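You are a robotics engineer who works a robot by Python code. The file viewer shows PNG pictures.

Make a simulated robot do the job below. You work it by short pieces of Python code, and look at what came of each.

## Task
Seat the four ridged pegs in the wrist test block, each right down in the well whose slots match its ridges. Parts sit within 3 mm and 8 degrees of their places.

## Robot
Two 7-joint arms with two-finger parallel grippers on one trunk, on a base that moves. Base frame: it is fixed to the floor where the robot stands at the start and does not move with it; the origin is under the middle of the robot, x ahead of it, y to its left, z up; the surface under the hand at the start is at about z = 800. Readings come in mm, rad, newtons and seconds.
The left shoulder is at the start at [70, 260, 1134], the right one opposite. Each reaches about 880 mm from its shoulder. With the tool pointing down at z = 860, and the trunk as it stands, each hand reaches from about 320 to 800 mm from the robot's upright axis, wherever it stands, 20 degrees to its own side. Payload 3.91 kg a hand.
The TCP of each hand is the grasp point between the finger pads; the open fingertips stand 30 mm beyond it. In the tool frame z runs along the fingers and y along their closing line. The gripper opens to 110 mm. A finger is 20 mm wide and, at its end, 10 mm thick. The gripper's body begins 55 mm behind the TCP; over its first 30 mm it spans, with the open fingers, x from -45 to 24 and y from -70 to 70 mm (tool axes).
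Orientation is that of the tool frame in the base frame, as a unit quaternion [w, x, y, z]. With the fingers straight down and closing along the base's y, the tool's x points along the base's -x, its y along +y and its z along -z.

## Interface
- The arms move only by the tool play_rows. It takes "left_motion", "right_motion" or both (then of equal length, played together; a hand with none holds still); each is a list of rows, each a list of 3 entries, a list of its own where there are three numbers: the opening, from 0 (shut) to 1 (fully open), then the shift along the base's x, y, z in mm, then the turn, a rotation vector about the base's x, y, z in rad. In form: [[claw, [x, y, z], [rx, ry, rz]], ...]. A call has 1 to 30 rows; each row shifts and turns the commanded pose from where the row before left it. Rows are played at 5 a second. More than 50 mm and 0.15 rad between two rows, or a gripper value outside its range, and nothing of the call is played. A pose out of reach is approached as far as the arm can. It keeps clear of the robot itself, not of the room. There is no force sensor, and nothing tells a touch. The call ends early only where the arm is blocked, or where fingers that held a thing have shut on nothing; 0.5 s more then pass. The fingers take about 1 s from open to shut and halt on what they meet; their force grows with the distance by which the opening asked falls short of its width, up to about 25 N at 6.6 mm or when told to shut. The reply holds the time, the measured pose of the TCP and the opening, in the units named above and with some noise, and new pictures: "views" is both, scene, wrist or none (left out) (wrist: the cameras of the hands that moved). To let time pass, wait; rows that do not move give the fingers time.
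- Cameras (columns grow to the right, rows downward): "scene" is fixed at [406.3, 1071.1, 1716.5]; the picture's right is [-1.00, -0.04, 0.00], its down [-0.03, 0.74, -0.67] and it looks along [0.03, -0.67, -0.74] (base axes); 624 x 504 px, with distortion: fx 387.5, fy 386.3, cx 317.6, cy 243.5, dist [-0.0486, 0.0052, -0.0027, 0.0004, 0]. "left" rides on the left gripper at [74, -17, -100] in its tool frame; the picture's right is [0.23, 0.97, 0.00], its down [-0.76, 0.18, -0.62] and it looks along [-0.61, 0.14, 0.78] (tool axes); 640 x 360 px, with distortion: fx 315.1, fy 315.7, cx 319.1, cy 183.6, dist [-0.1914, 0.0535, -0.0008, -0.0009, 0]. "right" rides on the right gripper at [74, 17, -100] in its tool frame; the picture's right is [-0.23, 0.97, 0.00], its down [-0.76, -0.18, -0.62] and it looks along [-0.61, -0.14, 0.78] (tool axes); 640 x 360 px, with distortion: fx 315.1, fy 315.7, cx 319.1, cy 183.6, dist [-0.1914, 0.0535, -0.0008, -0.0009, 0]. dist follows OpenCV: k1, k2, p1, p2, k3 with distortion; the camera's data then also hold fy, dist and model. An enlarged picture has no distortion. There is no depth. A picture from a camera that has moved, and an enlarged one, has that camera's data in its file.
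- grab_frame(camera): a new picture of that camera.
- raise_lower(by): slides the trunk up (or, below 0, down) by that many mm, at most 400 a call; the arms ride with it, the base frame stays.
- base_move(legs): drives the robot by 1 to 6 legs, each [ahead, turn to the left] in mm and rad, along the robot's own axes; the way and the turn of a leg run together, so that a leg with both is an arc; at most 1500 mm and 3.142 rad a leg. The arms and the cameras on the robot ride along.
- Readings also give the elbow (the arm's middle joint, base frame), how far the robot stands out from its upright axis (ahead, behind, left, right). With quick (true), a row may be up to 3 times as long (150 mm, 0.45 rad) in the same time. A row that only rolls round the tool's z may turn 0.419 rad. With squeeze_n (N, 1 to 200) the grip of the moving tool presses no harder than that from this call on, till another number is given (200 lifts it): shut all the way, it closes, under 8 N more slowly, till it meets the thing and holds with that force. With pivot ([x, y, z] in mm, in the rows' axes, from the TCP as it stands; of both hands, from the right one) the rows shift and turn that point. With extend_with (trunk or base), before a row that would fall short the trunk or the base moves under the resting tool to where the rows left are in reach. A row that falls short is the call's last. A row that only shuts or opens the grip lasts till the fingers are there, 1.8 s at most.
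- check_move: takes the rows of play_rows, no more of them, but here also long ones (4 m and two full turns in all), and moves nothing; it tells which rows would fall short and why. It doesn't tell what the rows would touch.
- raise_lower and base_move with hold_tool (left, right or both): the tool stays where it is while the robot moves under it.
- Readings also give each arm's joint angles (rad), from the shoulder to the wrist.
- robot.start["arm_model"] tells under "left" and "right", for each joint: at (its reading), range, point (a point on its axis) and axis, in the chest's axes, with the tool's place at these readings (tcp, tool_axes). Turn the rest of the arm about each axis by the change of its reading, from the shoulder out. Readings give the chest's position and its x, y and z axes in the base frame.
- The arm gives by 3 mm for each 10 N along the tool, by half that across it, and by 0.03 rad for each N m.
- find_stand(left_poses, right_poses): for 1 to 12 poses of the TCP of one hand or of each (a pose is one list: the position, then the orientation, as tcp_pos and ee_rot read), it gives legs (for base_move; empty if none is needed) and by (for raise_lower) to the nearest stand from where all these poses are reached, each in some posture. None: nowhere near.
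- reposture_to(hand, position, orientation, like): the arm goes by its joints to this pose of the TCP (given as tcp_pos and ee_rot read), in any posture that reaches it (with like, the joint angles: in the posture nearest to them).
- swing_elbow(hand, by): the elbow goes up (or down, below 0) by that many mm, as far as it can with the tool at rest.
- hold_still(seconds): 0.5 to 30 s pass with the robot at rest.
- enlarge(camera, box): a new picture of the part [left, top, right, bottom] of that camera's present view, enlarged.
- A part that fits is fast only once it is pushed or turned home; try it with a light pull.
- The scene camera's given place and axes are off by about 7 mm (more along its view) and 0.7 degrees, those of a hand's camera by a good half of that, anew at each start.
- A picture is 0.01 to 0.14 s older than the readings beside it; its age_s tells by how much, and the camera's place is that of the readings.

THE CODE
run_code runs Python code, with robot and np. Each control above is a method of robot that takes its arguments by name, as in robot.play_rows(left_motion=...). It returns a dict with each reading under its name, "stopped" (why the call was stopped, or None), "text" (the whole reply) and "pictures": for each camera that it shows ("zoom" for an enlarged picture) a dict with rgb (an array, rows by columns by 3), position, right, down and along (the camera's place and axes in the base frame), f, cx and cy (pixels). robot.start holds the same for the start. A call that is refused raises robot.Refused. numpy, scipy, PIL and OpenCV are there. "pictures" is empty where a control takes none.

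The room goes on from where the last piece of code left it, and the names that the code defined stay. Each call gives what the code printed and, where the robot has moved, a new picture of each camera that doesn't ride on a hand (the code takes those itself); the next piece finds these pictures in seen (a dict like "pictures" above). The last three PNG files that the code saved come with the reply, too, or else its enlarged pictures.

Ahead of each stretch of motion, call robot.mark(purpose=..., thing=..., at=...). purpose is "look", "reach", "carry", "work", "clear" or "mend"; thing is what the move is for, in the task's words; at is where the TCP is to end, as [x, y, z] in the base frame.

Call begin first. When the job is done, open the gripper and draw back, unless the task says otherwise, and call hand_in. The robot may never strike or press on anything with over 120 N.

Request:
begin()

```text
The code runs in /workdir/runs/start0.
t: 0.0
left_tcp_pos: [355.3, 495.6, 1168.5]
left_ee_rot: [0.0, 0.0, 1.0, 0.0]
left_grip_width: 110.0
left_joint angles: [0.016, 2.487, 0.072, 1.929, -1.222, 0.869, 2.119]
left_elbow: [94.7, 489.3, 1436.3]
right_tcp_pos: [313.6, 44.1, 1130.9]
right_ee_rot: [0.0, -0.001, 1.0, 0.0]
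right_grip_width: 109.8
right_joint angles: [2.508, -0.042, -1.639, 1.951, -1.012, 0.803, -2.513]
right_elbow: [294.9, -212.0, 1435.8]
trunk travel left (down, up): [-644.0, 296.0]
robot x, y, heading: [0.3, -1.4, 0.001]
stands out: [408.0, 284.0, 567.0, 323.0]
chest position: [1.0, -0.2, 1134.8]
chest axes: [[1.0, 0.0, -0.0001], [0.0, 1.0, -0.0002], [0.0001, 0.0002, 1.0]]
at 0 s; pictures: scene
```

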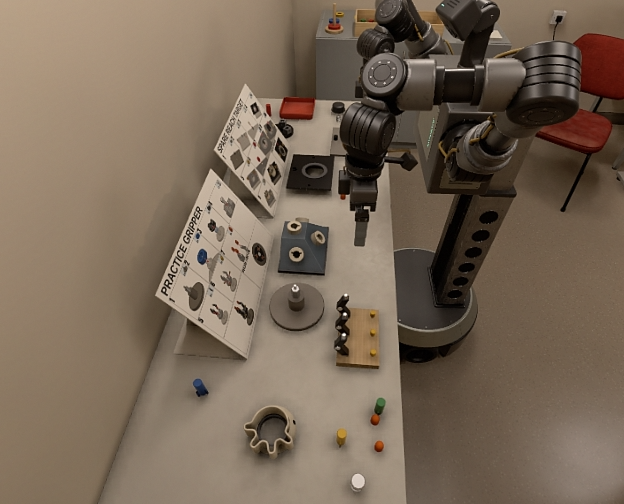

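```python
from PIL import Image
import cv2
def save(p,name):
    Image.fromarray(p['rgb'].astype(np.uint8)).save(name)
print({k:v for k,v in robot.start.items() if k not in('pictures',)})
r=robot.enlarge(camera='scene',box=[262,200,352,290]);Z1=r['pictures']['zoom'];save(Z1,'a.png')
print({k:v for k,v in Z1.items() if k!='rgb'}, Z1['rgb'].shape)
r=robot.enlarge(camera='scene',box=[310,285,400,375]);Z2=r['pictures']['zoom'];save(Z2,'b.png')
r=robot.enlarge(camera='scene',box=[150,80,420,380]);save(r['pictures']['zoom'],'c.png')
```

```text
{'stopped': None, 'text': 't: 0.0\nleft_tcp_pos: [355.3, 495.6, 1168.5]\nleft_ee_rot: [0.0, 0.0, 1.0, 0.0]\nleft_grip_width: 110.0\nleft_joint angles: [0.016, 2.487, 0.072, 1.929, -1.222, 0.869, 2.119]\nleft_elbow: [94.7, 489.3, 1436.3]\nright_tcp_pos: [313.6, 44.1, 1130.9]\nright_ee_rot: [0.0, -0.001, 1.0, 0.0]\nright_grip_width: 109.8\nright_joint angles: [2.508, -0.042, -1.639, 1.951, -1.012, 0.803, -2.513]\nright_elbow: [294.9, -212.0, 1435.8]\ntrunk travel left (down, up): [-644.0, 296.0]\nrobot x, y, heading: [0.3, -1.4, 0.001]\nstands out: [408.0, 284.0, 567.0, 323.0]\nchest position: [1.0, -0.2, 1134.8]\nchest axes: [[1.0, 0.0, -0.0001], [0.0, 1.0, -0.0002], [0.0001, 0.0002, 1.0]]', 't': 0.0, 'left_tcp_pos': [355.3, 495.6, 1168.5], 'left_ee_rot': [0.0, 0.0, 1.0, 0.0], 'left_grip_width': 110.0, 'left_joint angles': [0.016, 2.487, 0.072, 1.929, -1.222, 0.869, 2.119], 'left_elbow': [94.7, 489.3, 1436.3], 'right_tcp_pos': [313.6, 44.1, 1130.9], 'right_ee_rot': [0.0, -0.001, 1.0, 0.0], 'right_grip_width': 109.8, 'right_joint angles': [2.508, -0.042, -1.639, 1.951, -1.012, 0.803, -2.513], 'right_elbow': [294.9, -212.0, 1435.8], 'trunk travel left (down, up)': [-644.0, 296.0], 'robot x, y, heading': [0.3, -1.4, 0.001], 'stands out': [408.0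, 284.0, 567.0, 323.0], 'chest position': [1.0, -0.2, 1134.8], 'chest axes': [[1.0, 0.0, -0.0001], [0.0, 1.0, -0.0002], [0.0001, 0.0002, 1.0]], 'arm_model': {'left': {'at': [0.01658, 2.48657, 0.07103, 1.92772, -1.22121, 0.86917, 2.11831], 'range': [[-1.15192, 2.96706], [-0.40143, 2.56563], [-2.56563, 2.56563], [0.03491, 2.51327], [-1.46608, 1.46608], [-2.00713, 2.00713], [-3.00197, 3.00197]], 'point': [[69.9, 187.5, 0.1], [69.9, 259.9, 0.1], [68.4, 329.0, 90.2], [95.8, 488.6, 302.1], [324.0, 444.1, 274.5], [354.8, 494.7, 224.4], [354.8, 494.7, 169.4]], 'axis': [[0.0, -1.0, -0.0002], [0.9999, 0.0, 0.0167], [0.0132, -0.609, -0.793], [0.081, 0.7911, -0.6062], [-0.3359, -0.551, -0.7639], [-0.8539, 0.5204, 0.0], [-0.0001, -0.0002, 1.0]], 'slides': [False, False, False, False, False, False, False], 'tcp': [354.8, 494.7, 34.4], 'tool_axes': [[-1.0, -0.0001, -0.0001], [-0.0001, 1.0, 0.0002], [0.0001, 0.0002, -1.0]]}, 'right': {'at': [2.50821, -0.04102, -1.63956, 1.95075, -1.01281, 0.80355, -2.5138], 'range': [[-1.15192, 2.96706], [-0.40143, 2.56563], [-2.56563, 2.56563], [0.03491, 2.51327], [-1.46608, 1.46608], [-2.00713, 2.00713], [-3.00197, 3.00197]], 'point': [[69.9, -188.0, 0.0], [69.9, -260.4, 0.0], [137.0, -255.8, 91.5], [294.6, -214.0, 302.5], [267.8, 9.9, 239.7], [313.0, 42.8, 186.0], [313.0, 42.9, 131.0]], 'axis': [[0.0, -1.0, -0.0002], [0.8061, 0.0001, -0.5918], [0.5913, 0.0409, 0.8054], [-0.8058, 0.0685, 0.5882], [0.5607, 0.4077, 0.7207], [-0.5883, 0.8087, 0.0002], [0.0009, 0.0009, -1.0]], 'slides': [False, False, False, False, False, False, False], 'tcp': [313.1, 43.0, -4.0], 'tool_axes': [[-1.0, -0.0011, -0.0009], [-0.0011, 1.0, 0.0009], [0.0009, 0.0009, -1.0]]}}}
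{'position': array([ 406.3, 1071.1, 1716.5]), 'right': array([-0.999 , -0.0436,  0.    ]), 'down': array([-0.0325,  0.7434, -0.668 ]), 'along': array([ 0.0291, -0.6674, -0.7441]), 'f': 2155.0, 'cx': 371.3, 'cy': 242.7, 'age_s': 0.071} (503, 624, 3)
at 0 s; pictures: a.png, b.png, c.png
```

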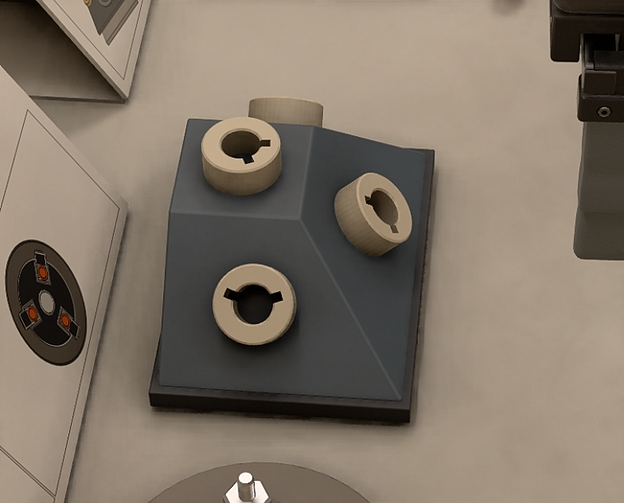

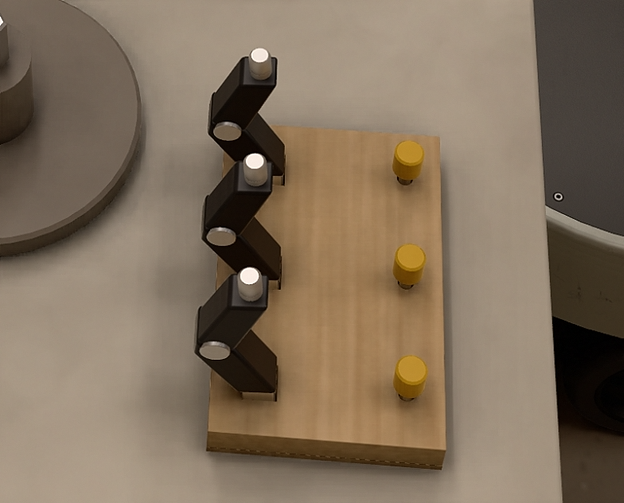

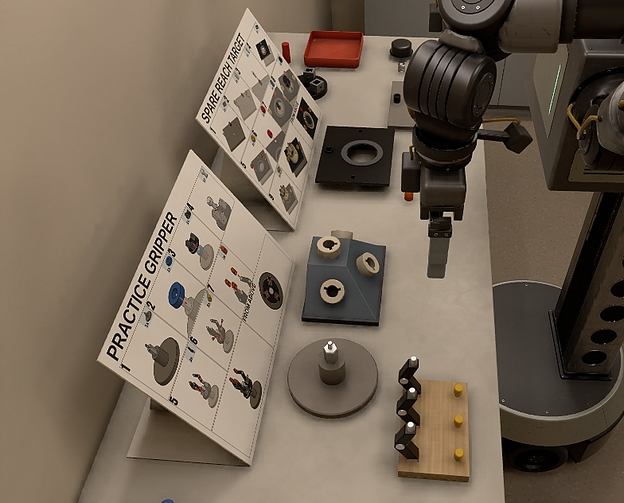

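```python
r=robot.enlarge(camera='scene',box=[315,390,415,500]);Z3=r['pictures']['zoom'];save(Z3,'a.png')
r=robot.enlarge(camera='scene',box=[170,360,240,420]);Z4=r['pictures']['zoom'];save(Z4,'b.png')
r=robot.enlarge(camera='scene',box=[255,85,385,215]);save(r['pictures']['zoom'],'c.png')
```

```text
at 0 s; pictures: a.png, b.png, c.png
```

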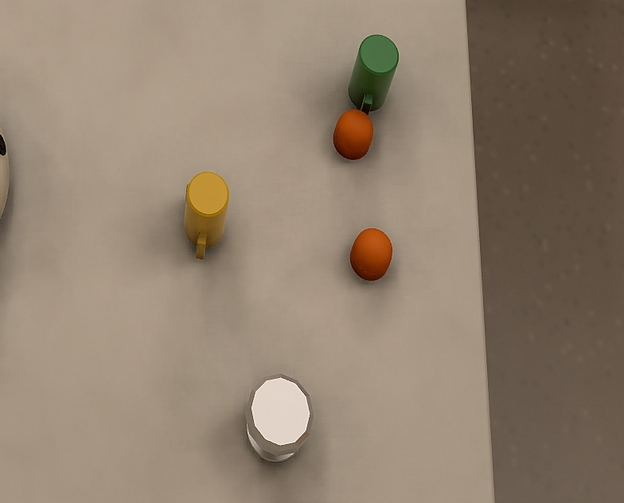

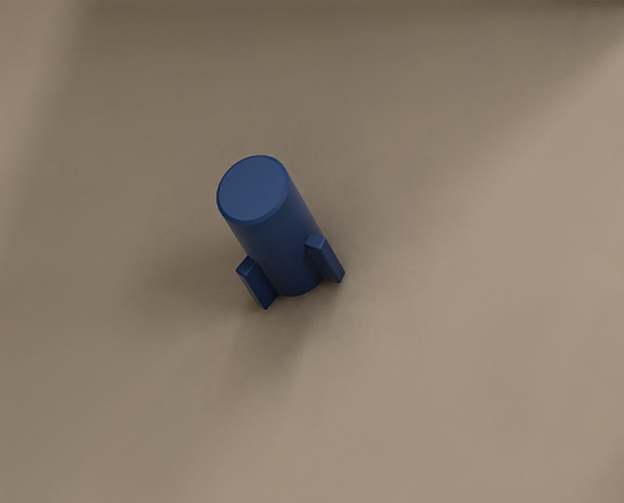

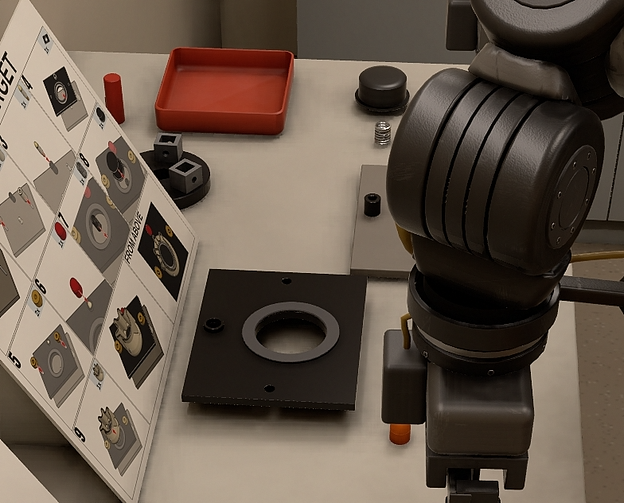

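```python
L0=robot.grab_frame(camera='left')['pictures']['left'];save(L0,'a.png')
R0=robot.grab_frame(camera='right')['pictures']['right'];save(R0,'b.png')
print({k:v for k,v in L0.items() if k!='rgb'});print({k:v for k,v in R0.items() if k!='rgb'})
```

```text
{'position': array([ 282.2,  477.9, 1268.3]), 'right': array([-2.272e-01,  9.738e-01,  7.000e-04]), 'down': array([0.7619, 0.1773, 0.6229]), 'along': array([ 0.6066,  0.1421, -0.7823]), 'f': 315.1, 'cx': 319.1, 'cy': 183.6, 'fy': 315.7, 'dist': array([-0.1914,  0.0535, -0.0008, -0.0009,  0.    ]), 'model': 'radial', 'age_s': 0.041}
{'position': array([ 239.6,   60.6, 1231.1]), 'right': array([ 2.278e-01,  9.737e-01, -5.000e-04]), 'down': array([ 0.7606, -0.1775,  0.6245]), 'along': array([ 0.6081, -0.1426, -0.781 ]), 'f': 315.1, 'cx': 319.1, 'cy': 183.6, 'fy': 315.7, 'dist': array([-0.1914,  0.0535, -0.0008, -0.0009,  0.    ]), 'model': 'radial', 'age_s': 0.035}
at 0 s; pictures: a.png, b.png
```

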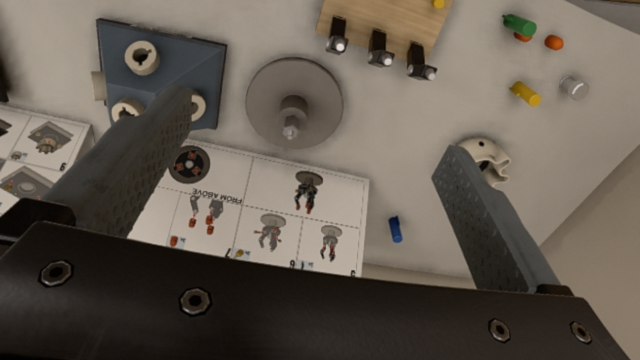

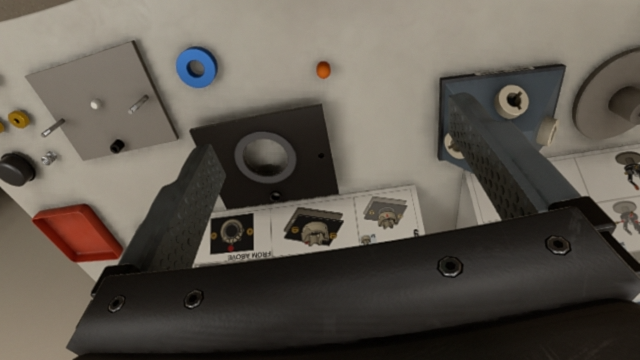

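```python
from scipy.spatial.transform import Rotation as Rot
np.set_printoptions(precision=3,suppress=True,linewidth=160)
def K(p): return np.array([[p['f'],0,p['cx']],[0,p.get('fy',p['f']),p['cy']],[0,0,1.]])
def D(p): return np.array(p['dist'],float) if 'dist' in p else np.zeros(5)
def AX(p): return np.array([p['right'],p['down'],p['along']],float)
def ray(p,u,v):
    n=cv2.undistortPointsIter(np.array([[[u,v]]],float),K(p),D(p),None,None,(3,100,1e-9))[0,0]
    d=AX(p).T@np.array([n[0],n[1],1.]);return np.array(p['position'],float),d/np.linalg.norm(d)
def onz(p,u,v,z):
    o,d=ray(p,u,v);return o+d*(z-o[2])/d[2]
def proj(p,P):
    P=np.atleast_2d(P).astype(float);c=(P-p['position'])@AX(p).T
    return cv2.projectPoints(c,np.zeros(3),np.zeros(3),K(p),D(p))[0][:,0,:]
def tri(obs):
    A=np.zeros((3,3));b=np.zeros(3);rs=[ray(*o) for o in obs]
    for o,d in rs:
        M=np.eye(3)-np.outer(d,d);A+=M;b+=M@o
    X=np.linalg.solve(A,b);return X,[round(float(np.linalg.norm(np.cross(X-o,d))),1) for o,d in rs]
S0=robot.start['pictures']['scene']
print('green',onz(Z3,368,97,800),'yellow',onz(Z3,204,232,800),'blue',onz(Z4,295,272,800))
print('green top',tri([(Z3,378,53),(L0,529,27)]))
print('yellow top',tri([(Z3,207,192),(L0,535,100)]))
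print('blue top',tri([(Z4,253,187),(L0,398,238)]))
print('well near',tri([(Z1,381,208),(L0,142,55),(R0,513,99)]))
print('well left',tri([(Z1,254,304),(L0,195,106)]))
print('well top',tri([(Z1,241,144),(L0,125,114)]))
print('red',onz(S0,270,117,800))
def zoom(cam,box,name=None):
    p=robot.enlarge(camera=cam,box=[int(b) for b in box])['pictures']['zoom']
    if name: save(p,name)
    return p
ZLb=zoom('left',[70,5,250,140],'a.png')
ZRb=zoom('right',[420,50,590,185],'b.png')
ZLp=zoom('left',[470,0,600,115],'c.png')
print(ZLp['rgb'].shape)
```

```text
green [278.923 765.589 800.   ] yellow [365.39  834.755 800.   ] blue [694.933 740.927 800.   ]
green top (array([281.036, 762.983, 857.322]), [0.5, 0.5])
yellow top (array([368.269, 832.217, 859.6  ]), [1.6, 1.6])
blue top (array([696.958, 736.597, 856.581]), [2.5, 2.5])
well near (array([438.386, 275.563, 864.244]), [5.1, 3.3, 5.3])
well left (array([499.742, 347.529, 860.28 ]), [1.1, 1.1])
well top (array([513.791, 256.156, 888.83 ]), [3.5, 3.5])
red [ 691.155 -512.008  800.   ]
(358, 640, 3)
at 0 s; pictures: a.png, b.png, c.png
```

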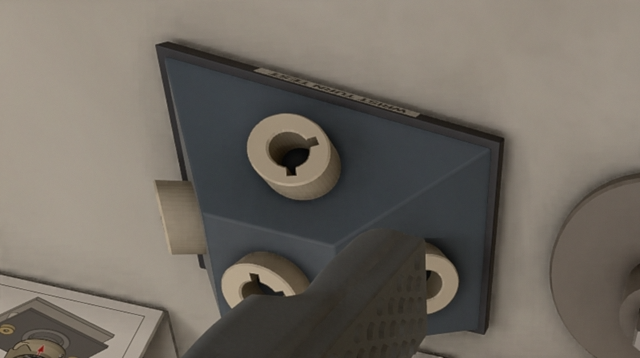

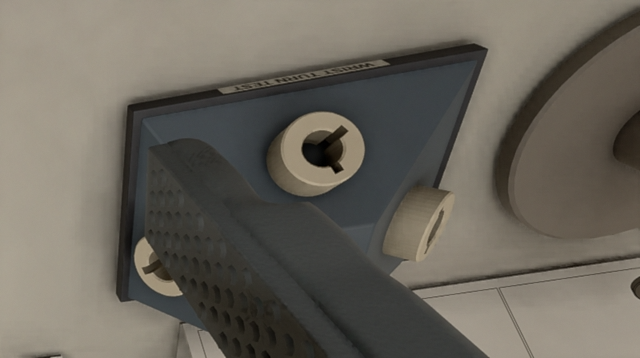

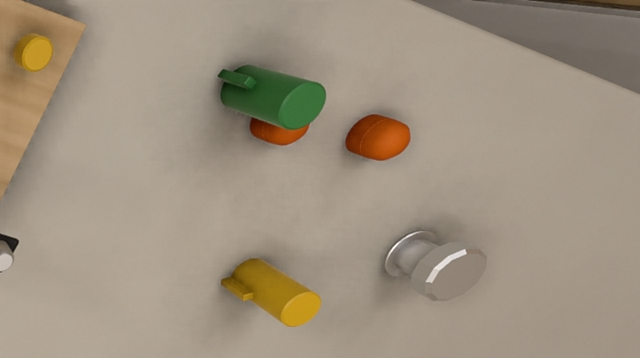

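```python
def zat(cam,p,P,w=None):
    u,v=proj(p,P)[0]
    W,H=(624,504) if cam=='scene' else (640,360)
    w=w or W/6; h=w*H/W
    l=min(max(u-w/2,0),W-w);t=min(max(v-h/2,0),H-h)
    return zoom(cam,[round(l),round(t),round(l+w),round(t+h)])
def crop(p,c,half,sc,name=None,grid=True):
    u0,v0=int(round(c[0]-half)),int(round(c[1]-half))
    M=np.array([[sc,0,-u0*sc],[0,sc,-v0*sc]],float)
    im=cv2.warpAffine(p['rgb'].astype(np.uint8),M,(int(2*half*sc),int(2*half*sc)),flags=cv2.INTER_CUBIC)
    im=(255*(im/255.)**0.65).astype(np.uint8)
    if grid:
        for u in range((u0//20+1)*20,u0+2*half,20):
            x=int((u-u0)*sc);cv2.line(im,(x,0),(x,8),(255,0,0),1);cv2.putText(im,str(u),(x-12,20),0,0.35,(255,0,0),1)
        for v in range((v0//20+1)*20,v0+2*half,20):
            y=int((v-v0)*sc);cv2.line(im,(0,y),(8,y),(255,0,0),1);cv2.putText(im,str(v),(10,y+4),0,0.35,(255,0,0),1)
    if name: Image.fromarray(im).save(name)
    return im
PG={'green':np.array([280,764,830.]),'yellow':np.array([367,833,830.]),'blue':np.array([696,738,830.]),'red':np.array([691,-505,830.])}
SZ={k:zat('scene',S0,v) for k,v in PG.items()}
LZ={k:zat('left',L0,v) for k,v in PG.items() if k!='red'}
ims=[crop(SZ[k],proj(SZ[k],PG[k])[0],90,2.5) for k in PG]
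Image.fromarray(np.vstack([np.hstack(ims[:2]),np.hstack(ims[2:])])).save('a.png')
ims=[crop(LZ[k],proj(LZ[k],PG[k])[0],110,2) for k in LZ]
Image.fromarray(np.hstack(ims)).save('b.png')
for k in SZ: print(k,SZ[k]['f'])
for k in LZ: print(k,LZ[k]['f'],LZ[k]['along'])
```

```text
green 2211.5
yellow 2200.4
blue 2202.6
red 2271.2
green 1314.5 [ 0.607  0.142 -0.782]
yellow 1392.1 [ 0.607  0.142 -0.782]
blue 1778.9 [ 0.607  0.142 -0.782]
at 0 s; pictures: a.png, b.png
```

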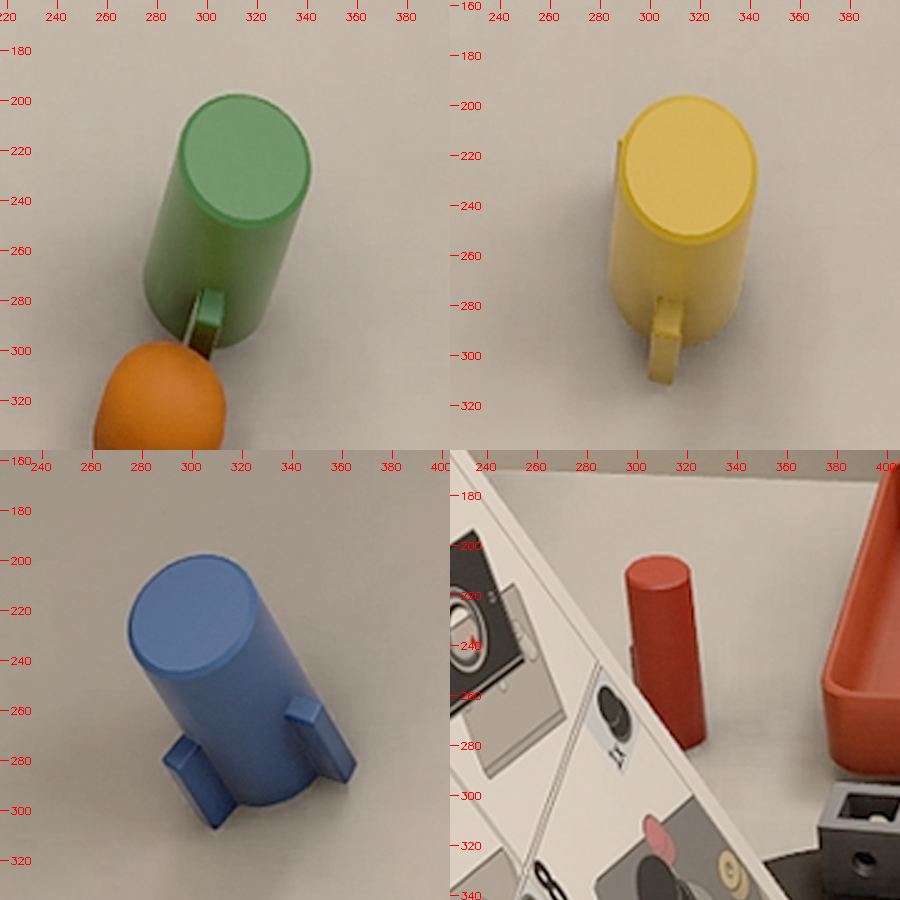

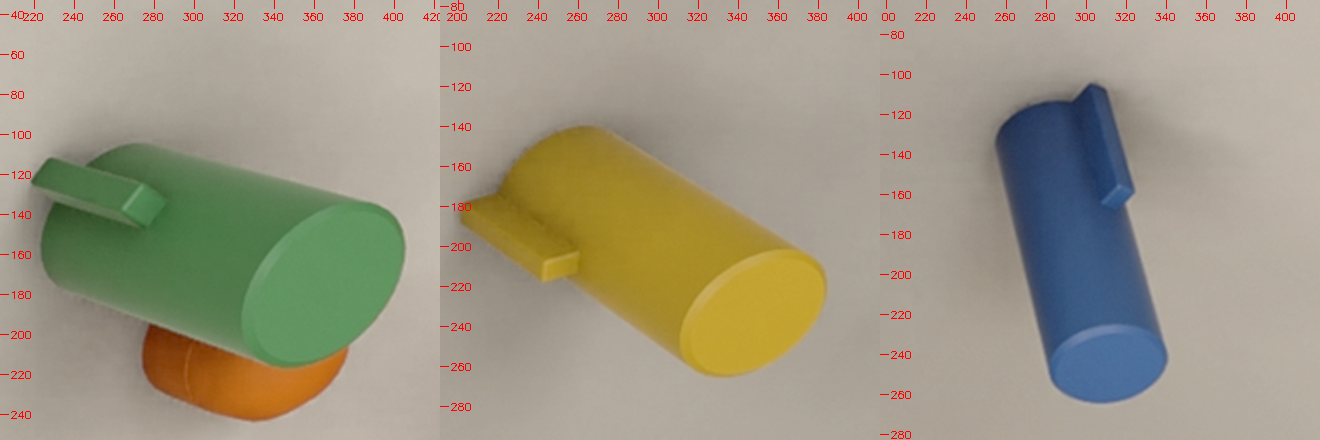

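```python
def ang(v): return float(np.degrees(np.arctan2(v[1],v[0])))
# top centres, ridge top outer ends
for k,p,top,rs in [('green',SZ['green'],(315.5,223),[(301.5,289)]),('green',LZ['green'],(365,178),[(269,140)]),
                   ('yellow',SZ['yellow'],(316,225.5),[(307,292.5)]),('yellow',LZ['yellow'],(348,234),[(243,212)]),
                   ('blue',SZ['blue'],(299,221),[(293,282),(346.5,263.5)]),('blue',LZ['blue'],(312,245),[(320,155)])]:
    c=onz(p,*top,860)
    for q in rs:
        for z in (824,828):
            e=onz(p,*q,z)-c;print(k,c,z,round(ang(e),1),round(np.hypot(*e[:2]),1))
WS=zat('scene',S0,[490,270,860]);WL=zat('left',L0,[470,260,870]);WR=zat('right',R0,[470,250,870],130)
crop(WS,proj(WS,[480,290,865])[0],140,3.5,'a.png');crop(WL,proj(WL,[470,260,870])[0],170,3,'b.png');save(WR,'c.png')
```

```text
green [280.444 764.149 860.   ] 824 81.7 12.6
green [280.444 764.149 860.   ] 828 80.3 14.0
green [284.372 763.984 860.   ] 824 -102.0 9.4
green [284.372 763.984 860.   ] 828 -99.5 11.8
yellow [366.013 833.339 860.   ] 824 83.1 13.2
yellow [366.013 833.339 860.   ] 828 82.8 14.3
yellow [370.533 832.224 860.   ] 824 -39.2 11.8
yellow [370.533 832.224 860.   ] 828 -52.0 13.4
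blue [694.291 739.665 860.   ] 824 52.7 13.5
blue [694.291 739.665 860.   ] 828 60.6 14.0
blue [694.291 739.665 860.   ] 824 167.9 11.8
blue [694.291 739.665 860.   ] 828 162.8 13.4
blue [700.412 735.195 860.   ] 824 140.2 11.2
blue [700.412 735.195 860.   ] 828 158.7 13.2
at 0 s; pictures: a.png, b.png, c.png
```

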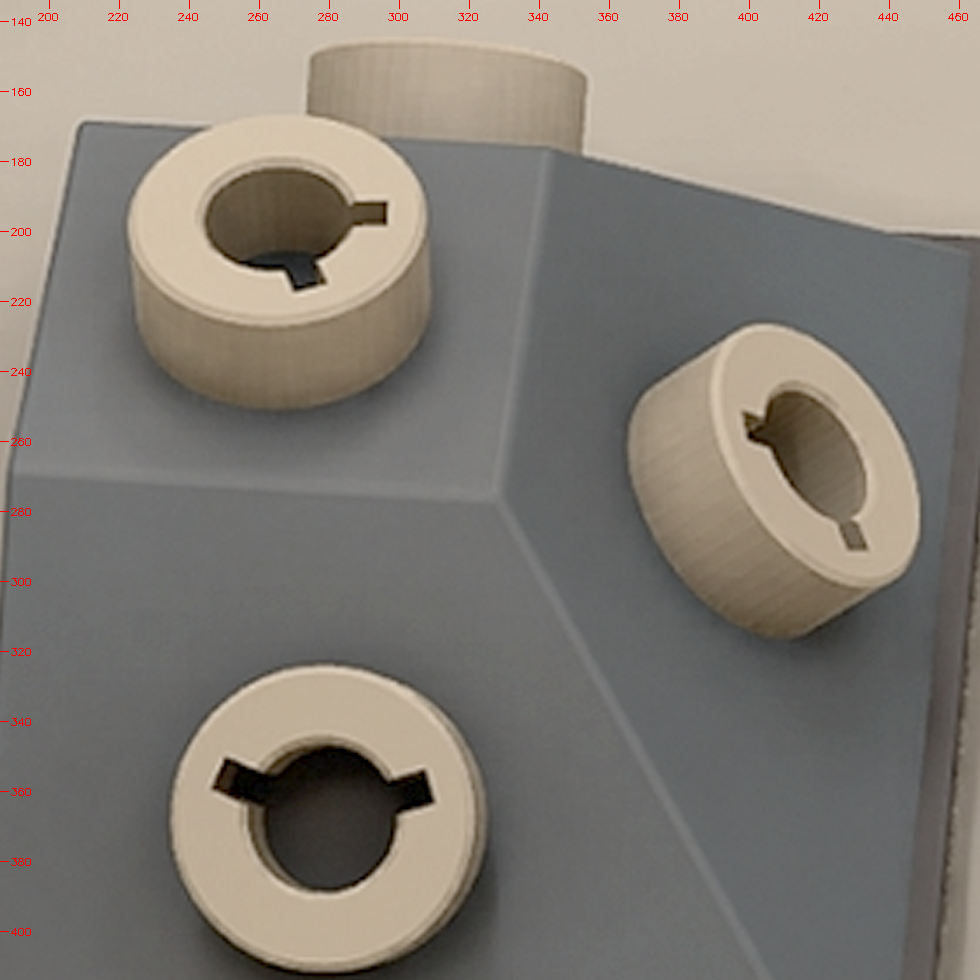

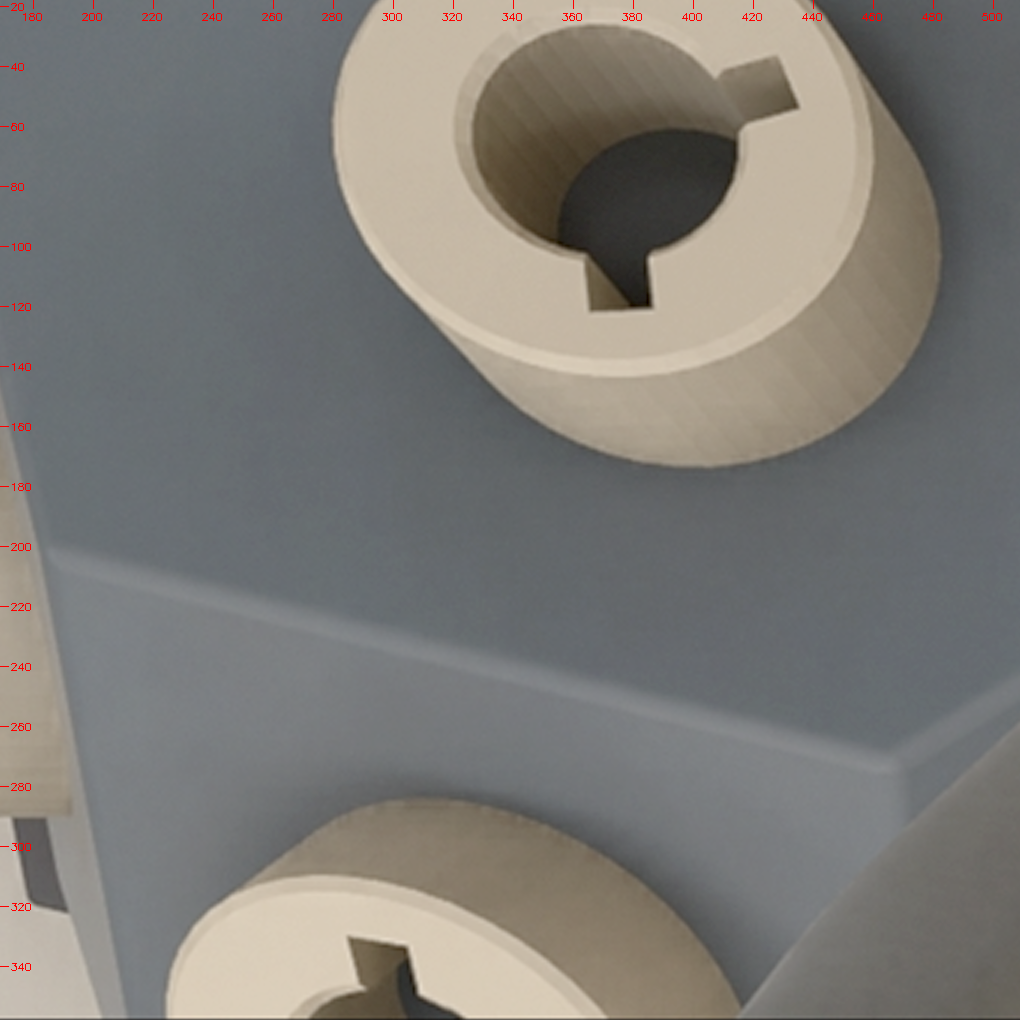

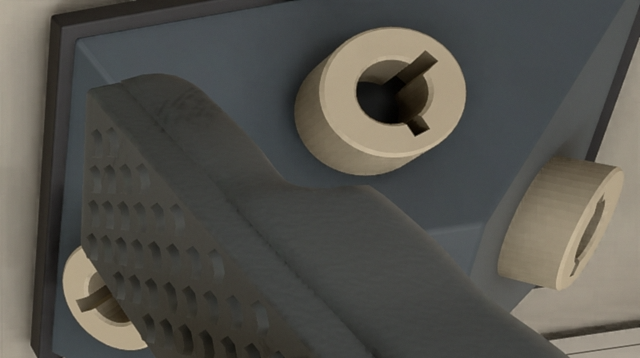

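```python
ps=[robot.grab_frame(camera='left') for i in range(8)]
print(ps[0]['text'])
for r in ps: print(r['pictures']['left']['position'],r['pictures']['left']['along'].round(4).tolist(),r['pictures']['left']['right'].round(4).tolist())
print('table edge',onz(S0,405,500,800),onz(S0,392,200,800),'back',onz(S0,100,500,800),onz(S0,170,320,800),'end',onz(S0,300,98,800))
print('poster1 base',onz(S0,247,358,800),onz(S0,272,235,800),onz(S0,175,353,800))
print('poster2 base',onz(S0,273,216,800),onz(S0,289,150,800))
zoom('scene',[330,0,624,380],'a.png')
zoom('scene',[140,70,320,380],'b.png')
zoom('scene',[320,140,430,260],'c.png')
```

```text
taken
[ 282.2  477.9 1268.3] [0.6066, 0.1421, -0.7823] [-0.2272, 0.9738, 0.0007]
[ 282.2  477.9 1268.3] [0.6066, 0.1421, -0.7823] [-0.2272, 0.9738, 0.0007]
[ 282.2  477.9 1268.3] [0.6066, 0.1421, -0.7823] [-0.2272, 0.9738, 0.0007]
[ 282.2  477.9 1268.3] [0.6066, 0.1421, -0.7823] [-0.2272, 0.9738, 0.0007]
[ 282.2  477.9 1268.3] [0.6066, 0.1421, -0.7823] [-0.2272, 0.9738, 0.0007]
[ 282.2  477.9 1268.3] [0.6066, 0.1421, -0.7823] [-0.2272, 0.9738, 0.0007]
[ 282.2  477.9 1268.3] [0.6066, 0.1421, -0.7823] [-0.2272, 0.9738, 0.0007]
[ 282.2  477.9 1268.3] [0.6066, 0.1421, -0.7823] [-0.2272, 0.9738, 0.0007]
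table edge [234.92  942.239 800.   ] [187.958  30.332 800.   ] back [855.208 975.869 800.   ] [831.262 547.705 800.   ] end [ 568.611 -693.803  800.   ]
poster1 base [603.271 646.67  800.   ] [591.579 218.445 800.   ] [790.117 642.976 800.   ]
poster2 base [599.022 129.938 800.   ] [ 580.822 -257.939  800.   ]
at 0 s; pictures: a.png, b.png, c.png
```

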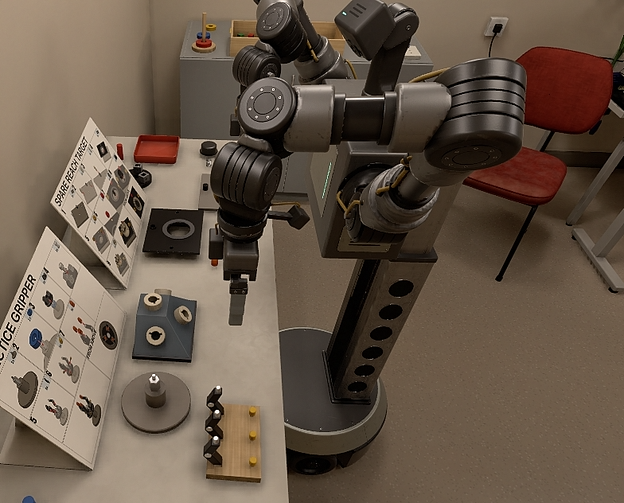

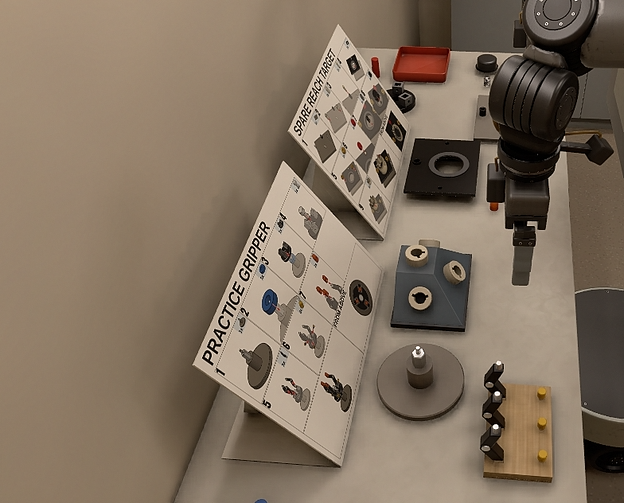

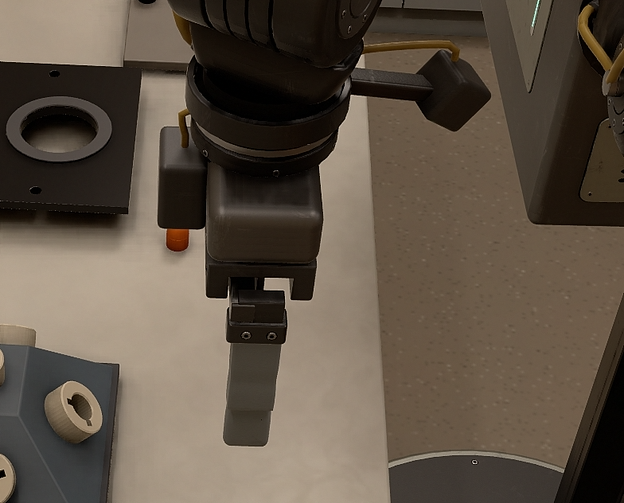

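```python
open('fit.py','w').write('''
import numpy as np, cv2
from scipy.spatial.transform import Rotation as Rot
from scipy.optimize import least_squares
from scipy.ndimage import map_coordinates, gaussian_filter
def rv(v): return cv2.Rodrigues(np.asarray(v,float))[0]
def Rz(a): c,s=np.cos(a),np.sin(a); return np.array([[c,-s,0],[s,c,0],[0,0,1.]])
def campose(p,e):
    A=np.array([p['right'],p['down'],p['along']],float); U,_,V=np.linalg.svd(A); A=U@V
    o=np.array(p['position'],float)+A.T@e[:3]
    return o, rv(np.radians(e[3:6]))@A
def pj(p,oA,P):
    c=(P-oA[0])@oA[1].T; x=c[:,0]/c[:,2]; y=c[:,1]/c[:,2]
    if 'dist' in p:
        k1,k2,p1,p2,k3=p['dist']; r2=x*x+y*y; f=1+k1*r2+k2*r2*r2
        x,y=x*f+2*p1*x*y+p2*(r2+2*x*x), y*f+p1*(r2+2*y*y)+2*p2*x*y
    return np.c_[p['f']*x+p['cx'],p.get('fy',p['f'])*y+p['cy']]
# objects: [x,y,z, tiltx,tilty (deg rotvec), a1,a2 (deg)]
def frame(o): return np.array(o[:3],float), rv(np.radians([o[3],o[4],0]))
def circ(r,z,t): return np.c_[r*np.cos(t),r*np.sin(t),np.full(len(t),z)]
def seg(a,b,n): s=np.linspace(0.15,0.85,n)[:,None]; return np.array(a)*(1-s)+np.array(b)*s
T=np.linspace(0,2*np.pi,72,endpoint=False)
def tang(r,cam):
    d=max(np.hypot(cam[0],cam[1]),r*1.0001); a=np.arctan2(cam[1],cam[0]); b=np.arccos(r/d); return a+b,a-b
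# well shape: Ro, co, Ri, ci, slot halfwidth, slot r, collar h
def well_curves(o,s,cam):
    Ro,co,Ri,ci,w,rs,h=s; C=[]
    for nm,r,z in (('fo',Ro-co,0),('so',Ro,-co),('fi',Ri+ci,0),('si',Ri,-ci),('bo',Ro,-h)):
        C.append((nm,circ(r,z,T),circ(r,z,T+1e-3)))
    for a in tang(Ro,cam):
        P=seg([Ro*np.cos(a),Ro*np.sin(a),-co],[Ro*np.cos(a),Ro*np.sin(a),-h],10); C.append(('side',P,P+[0,0,.01]))
    for a in o[5:7]:
        R=Rz(np.radians(a)); r0=np.sqrt((Ri+ci)**2-w*w)
        for A,B in (([r0,w,0],[rs,w,0]),([r0,-w,0],[rs,-w,0]),([rs,-w,0],[rs,w,0])):
            P=seg(A,B,6); C.append(('slot',P@R.T,(P+.002*(np.array(B)-A))@R.T))
    return C
def well_in(P,o,s,e=0.06):
    Ro,co,Ri,ci,w,rs,h=s; r=np.hypot(P[...,0],P[...,1]); z=P[...,2]
    m=(z<-e)&(r<Ro-e)&(r+z<Ro-co-e)&(r>Ri+e)&(r-z>Ri+ci+e)
    for a in np.radians(o[5:7]):
        u=P[...,0]*np.cos(a)+P[...,1]*np.sin(a); v=-P[...,0]*np.sin(a)+P[...,1]*np.cos(a)
        m&=~((u>0)&(u<rs+e)&(abs(v)<w+e))
    return m|((z<-h-e)&(r>Ro-1)&(r<45))
def well_use(nm,P,o,s,cam):
    Ro,co,Ri,ci,w,rs,h=s; d=cam-P; d/=np.linalg.norm(d,axis=1)[:,None]
    rad=P*[1,1,0]; rad/=np.linalg.norm(rad,axis=1)[:,None]; dr=(d*rad).sum(1); dz=d[:,2]
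    ok=np.ones(len(P),bool)
    if nm=='fo': ok=(dr+dz<0.0)
    if nm=='so': ok=(dr+dz>0.0)&(dr<0.0)
    if nm=='bo': ok=dr>0.12
    if nm=='side': ok&=np.hypot(cam[0],cam[1])>0.25*cam[2]
    if nm=='fi': ok=(-dr+dz<0)
    if nm=='si': ok=(-dr+dz>0)
    if nm=='slot': ok=dz>0.35
    if nm in('fi','si'):
        ok&=dz>0.3
        for a in np.radians(o[5:7]):
            u=P[:,0]*np.cos(a)+P[:,1]*np.sin(a); v=-P[:,0]*np.sin(a)+P[:,1]*np.cos(a); ok&=~((u>0)&(abs(v)<w+.6))
    return ok
# peg shape: r, c, H, ridge halfwidth, ridge r, ridge top, ridge bottom ; origin at the foot
def peg_curves(o,s,cam):
    r,c,H,w,rr,h1,h0=s; C=[]
    for nm,q,z in (('fo',r-c,H),('so',r,H-c),('bo',r,c),('bf',r-c,0)):
        C.append((nm,circ(q,z,T),circ(q,z,T+1e-3)))
    for a in tang(r,cam):
        P=seg([r*np.cos(a),r*np.sin(a),-8],[r*np.cos(a),r*np.sin(a),H+8],40); C.append(('side',P,P+[0,0,.01]))
    for a in o[5:7]:
        R=Rz(np.radians(a)); r0=np.sqrt(r*r-w*w); E=[]
        for z in (h0,h1): E+=[([r0,w,z],[rr,w,z],4),([r0,-w,z],[rr,-w,z],4),([rr,-w,z],[rr,w,z],4)]
        E+=[([rr,w,h0],[rr,w,h1],14),([rr,-w,h0],[rr,-w,h1],14)]
        for A,B,n in E:
            P=seg(A,B,n); C.append(('rid',P@R.T,(P+.002*(np.array(B)-A))@R.T))
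    return C
def peg_in(P,o,s,e=0.06):
    r,c,H,w,rr,h1,h0=s; q=np.hypot(P[...,0],P[...,1]); z=P[...,2]
    m=(z>e)&(z<H-e)&(q<r-e)&(q+z<r+H-c-e)&(q-z<r-c-e)
    for a in np.radians(o[5:7]):
        u=P[...,0]*np.cos(a)+P[...,1]*np.sin(a); v=-P[...,0]*np.sin(a)+P[...,1]*np.cos(a)
        m|=(u>0)&(u<rr-e)&(abs(v)<w-e)&(z>h0+e)&(z<h1-e)
    return m
def peg_use(nm,P,o,s,cam):
    d=cam-P; d/=np.linalg.norm(d,axis=1)[:,None]
    rad=P*[1,1,0]; rad/=np.linalg.norm(rad,axis=1)[:,None]; dr=(d*rad).sum(1); dz=d[:,2]
    ok=np.ones(len(P),bool)
    if nm=='fo': ok=(dr+dz<0.0)
    if nm=='so': ok=(dr+dz>0.0)&(dr<0.0)
    if nm=='bo': ok=(dr>0)&(dr-dz<0)
    if nm=='bf': ok=(dr-dz>0)
    return ok
KIND={'well':(well_curves,well_in,well_use),'peg':(peg_curves,peg_in,peg_use)}
class Fit:
    """V: dict of parameter vectors; obs: list of dict(p,cam,obj,kind,shot,mask,hand)"""
    def __init__(s): s.V={}; s.prior={}; s.obs=[]
    def cam(s,ob,V):
        e=V[ob['cam']]+V.get(ob.get('shot'),0)
        o,A=campose(ob['p'],e)
        if 'ref' in ob:
            t,R=ob['ref']; o=R.T@(o-t); A=A@R
        return o,A
    def pts(s,ob,V,full=False):
        oA=s.cam(ob,V); o=V[ob['obj']]; c,R=frame(o); cl=R.T@(oA[0]-c); k=KIND[ob['kind']]; sh=V[ob['kind']]
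        C=k[0](o,sh,cl); P=np.vstack([x[1] for x in C]); uv=pj(ob['p'],oA,P@R.T+c)
        if not full: return uv
        uv2=pj(ob['p'],oA,np.vstack([x[2] for x in C])@R.T+c); t=uv2-uv; t/=np.linalg.norm(t,axis=1)[:,None]+1e-12
        d=cl-P; d/=np.linalg.norm(d,axis=1)[:,None]; st=np.r_[np.arange(0,3,.15),np.arange(3,80,.5)]
        vis=~k[1](P[:,None]+d[:,None]*st[None,:,None],o,sh).any(1)
        use=np.concatenate([k[2](x[0],x[1],o,sh,cl) for x in C]); nm=np.concatenate([[x[0]]*len(x[1]) for x in C])
        return uv,np.c_[-t[:,1],t[:,0]],vis,use,nm,ob['p']['f']/((c-oA[0])@oA[1][2]),P@R.T+c,oA
    def search(s,ob,win):
        uv,n,vis,use,nm,sc,PW,oA=s.pts(ob,s.V,True); p=ob['p']; H,W=p['rgb'].shape[:2]
        if '_g' not in p: p['_g']=np.stack([gaussian_filter(255*(p['rgb'][...,i]/255.)**.7,.8) for i in range(3)])
        wp=max(win*sc,1.5); ok=vis&use&(uv[:,0]>wp+2)&(uv[:,0]<W-wp-3)&(uv[:,1]>wp+2)&(uv[:,1]<H-wp-3)
        if ob.get('mask') is not None: ok&=ob['mask'](uv,PW,oA,nm)
        st=np.arange(-wp-.5,wp+.51,.25); Q=uv[:,None]+n[:,None]*st[None,:,None]
        I=np.stack([map_coordinates(g,[Q[...,1],Q[...,0]],order=1,mode='nearest') for g in p['_g']],-1)
        G=np.linalg.norm(I[:,4:]-I[:,:-4],axis=2); st=st[2:-2]; j=G.argmax(1); g=G.max(1)
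        ok&=(j>0)&(j<len(st)-1)&(g>ob.get('thr',6))
        ob['idx']=np.where(ok)[0]; ob['q']=(uv+n*st[j][:,None])[ok]; ob['n']=n[ok]; ob['sig']=np.hypot(.35,.07*sc); ob['sc']=sc
    def res(s,ob,V): return ((s.pts(ob,V)[ob['idx']]-ob['q'])*ob['n']).sum(1)/ob['sig']
    def solve(s,free,obs=None,wins=(2,1,.6),extra=None,quiet=False):
        obs=obs or s.obs; fr=[(k,i) for k in free for i in (range(len(s.V[k])) if free[k] is None else free[k])]
        def put(x):
            V={k:np.array(v,float) for k,v in s.V.items()}
            for (k,i),v in zip(fr,x): V[k][i]=v
            return V
        def pri(V):
            r=[(V[k]-s.prior[k][0])/s.prior[k][1] for k in free if k in s.prior]
            if extra: r.append(extra(V))
            return np.concatenate(r) if r else np.zeros(0)
        for w in wins:
            for ob in obs: s.search(ob,w)
            for it in range(5):
                x=np.array([s.V[k][i] for k,i in fr],float); V=put(x); Js=[]; rs=[]
                Vs=[put(x+1e-3*np.eye(len(x))[j]) for j in range(len(x))]
                for ob in obs:
                    r=s.res(ob,V); J=np.zeros((len(r),len(x)))
                    for j,(k,i) in enumerate(fr):
                        if k in (ob['cam'],ob['obj'],ob['kind'],ob.get('shot')): J[:,j]=(s.res(ob,Vs[j])-r)/1e-3
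                    cc=max(1.5,w*ob['sc']/ob['sig']/(2+2*it)); wt=0.5*ob.get('w',1)/np.sqrt(1+(r/cc)**2); Js.append(J*wt[:,None]); rs.append(r*wt)
                r=pri(V)
                if len(r): Js.append(np.stack([(pri(v)-r)/1e-3 for v in Vs],1)); rs.append(r)
                J=np.vstack(Js); r=np.concatenate(rs); Hh=J.T@J+1e-3*np.eye(len(x)); s.V=put(x-np.linalg.solve(Hh,J.T@r))
        sd=np.sqrt(np.diag(np.linalg.inv(Hh)))
        if not quiet:
            for k in free: print(k,np.round(s.V[k],2),'sd',np.round([d for (kk,i),d in zip(fr,sd) if kk==k],2))
            print([(ob['obj'],len(ob['idx']),round(float(np.median(abs(s.res(ob,s.V)))*ob['sig']/ob['sc']),2) if len(ob['idx']) else None) for ob in obs])
    def draw(s,ob,size=450):
        uv,n,vis,use,nm,sc,_,_=s.pts(ob,s.V,True); lo=uv.min(0); hi=uv.max(0); c=(lo+hi)/2; half=(hi-lo).max()*.62; k=size/2/half
        M=np.array([[k,0,size/2-k*c[0]],[0,k,size/2-k*c[1]]]); im=cv2.warpAffine(ob['p']['rgb'].astype(np.uint8),M,(size,size),flags=cv2.INTER_CUBIC)
        im=np.ascontiguousarray((255*(im/255.)**.7).astype(np.uint8))
        for q,u in zip(uv[vis],use[vis]): cv2.circle(im,tuple(int(round(a*16)) for a in (q-c)*k+size/2),16,(255,0,255) if u else (0,255,255),-1,cv2.LINE_AA,4)
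        cv2.putText(im,ob['obj']+' '+str(ob.get('shot') or ob['cam']),(5,15),0,.5,(0,0,0),1)
        return im
    def show(s,obs,name,size=450,cols=3):
        ims=[s.draw(o,size) for o in obs]; cols=min(cols,len(ims))
        while len(ims)%cols: ims.append(ims[0]*0)
        cv2.imwrite(name,np.vstack([np.hstack(ims[i:i+cols]) for i in range(0,len(ims),cols)])[...,::-1])
''')
exec(open('fit.py').read())
print(proj(S0,L0['position']),proj(S0,[355,495,1168]))
WL=zat('left',L0,[445,262,865]);WL2=zat('left',L0,[500,310,875],130);WR=zat('right',R0,[462,310,862]);WR2=zat('right',R0,[480,200,860])
F=Fit()
F.V=dict(scene=np.zeros(6),left=np.zeros(6),right=np.zeros(6),well=np.array([22,.8,10.8,1,2.8,15.8,20]),peg=np.array([10,1,60,2,14.6,28,0.]))
F.prior={'scene':(np.zeros(6),np.array([4,4,7,.45,.45,.45])),'left':(np.zeros(6),np.array([2.5,2.5,3,.25,.25,.25])),'right':(np.zeros(6),np.array([2.5,2.5,3,.25,.25,.25]))}
def at_dist(p,u,v,P):
    o,d=ray(p,u,v);return o+d*((np.array(P)-o)@d)
F.V['wT']=np.r_[at_dist(WS,265.5,196,[514,256,889]),0,0,180,108]
F.V['wN']=np.r_[at_dist(WS,419,263,[438,275,864]),0,-40,-15,90]
F.V['wL']=np.r_[at_dist(WS,278,366.5,[500,347,860]),-40,0,-20,-160]
oS={k:dict(p=WS,cam='scene',obj=k,kind='well') for k in('wT','wN','wL')}
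F.show(list(oS.values()),'a.png')
Image.fromarray(np.vstack([np.hstack([WL['rgb'][:355,:635],WL2['rgb'][:355,:635]]),np.hstack([WR['rgb'][:355,:635],WR2['rgb'][:355,:635]])]).astype(np.uint8)).save('b.png')
```

```text
[[397.403 170.396]] [[354.998 214.093]]
at 0 s; pictures: a.png, b.png
```

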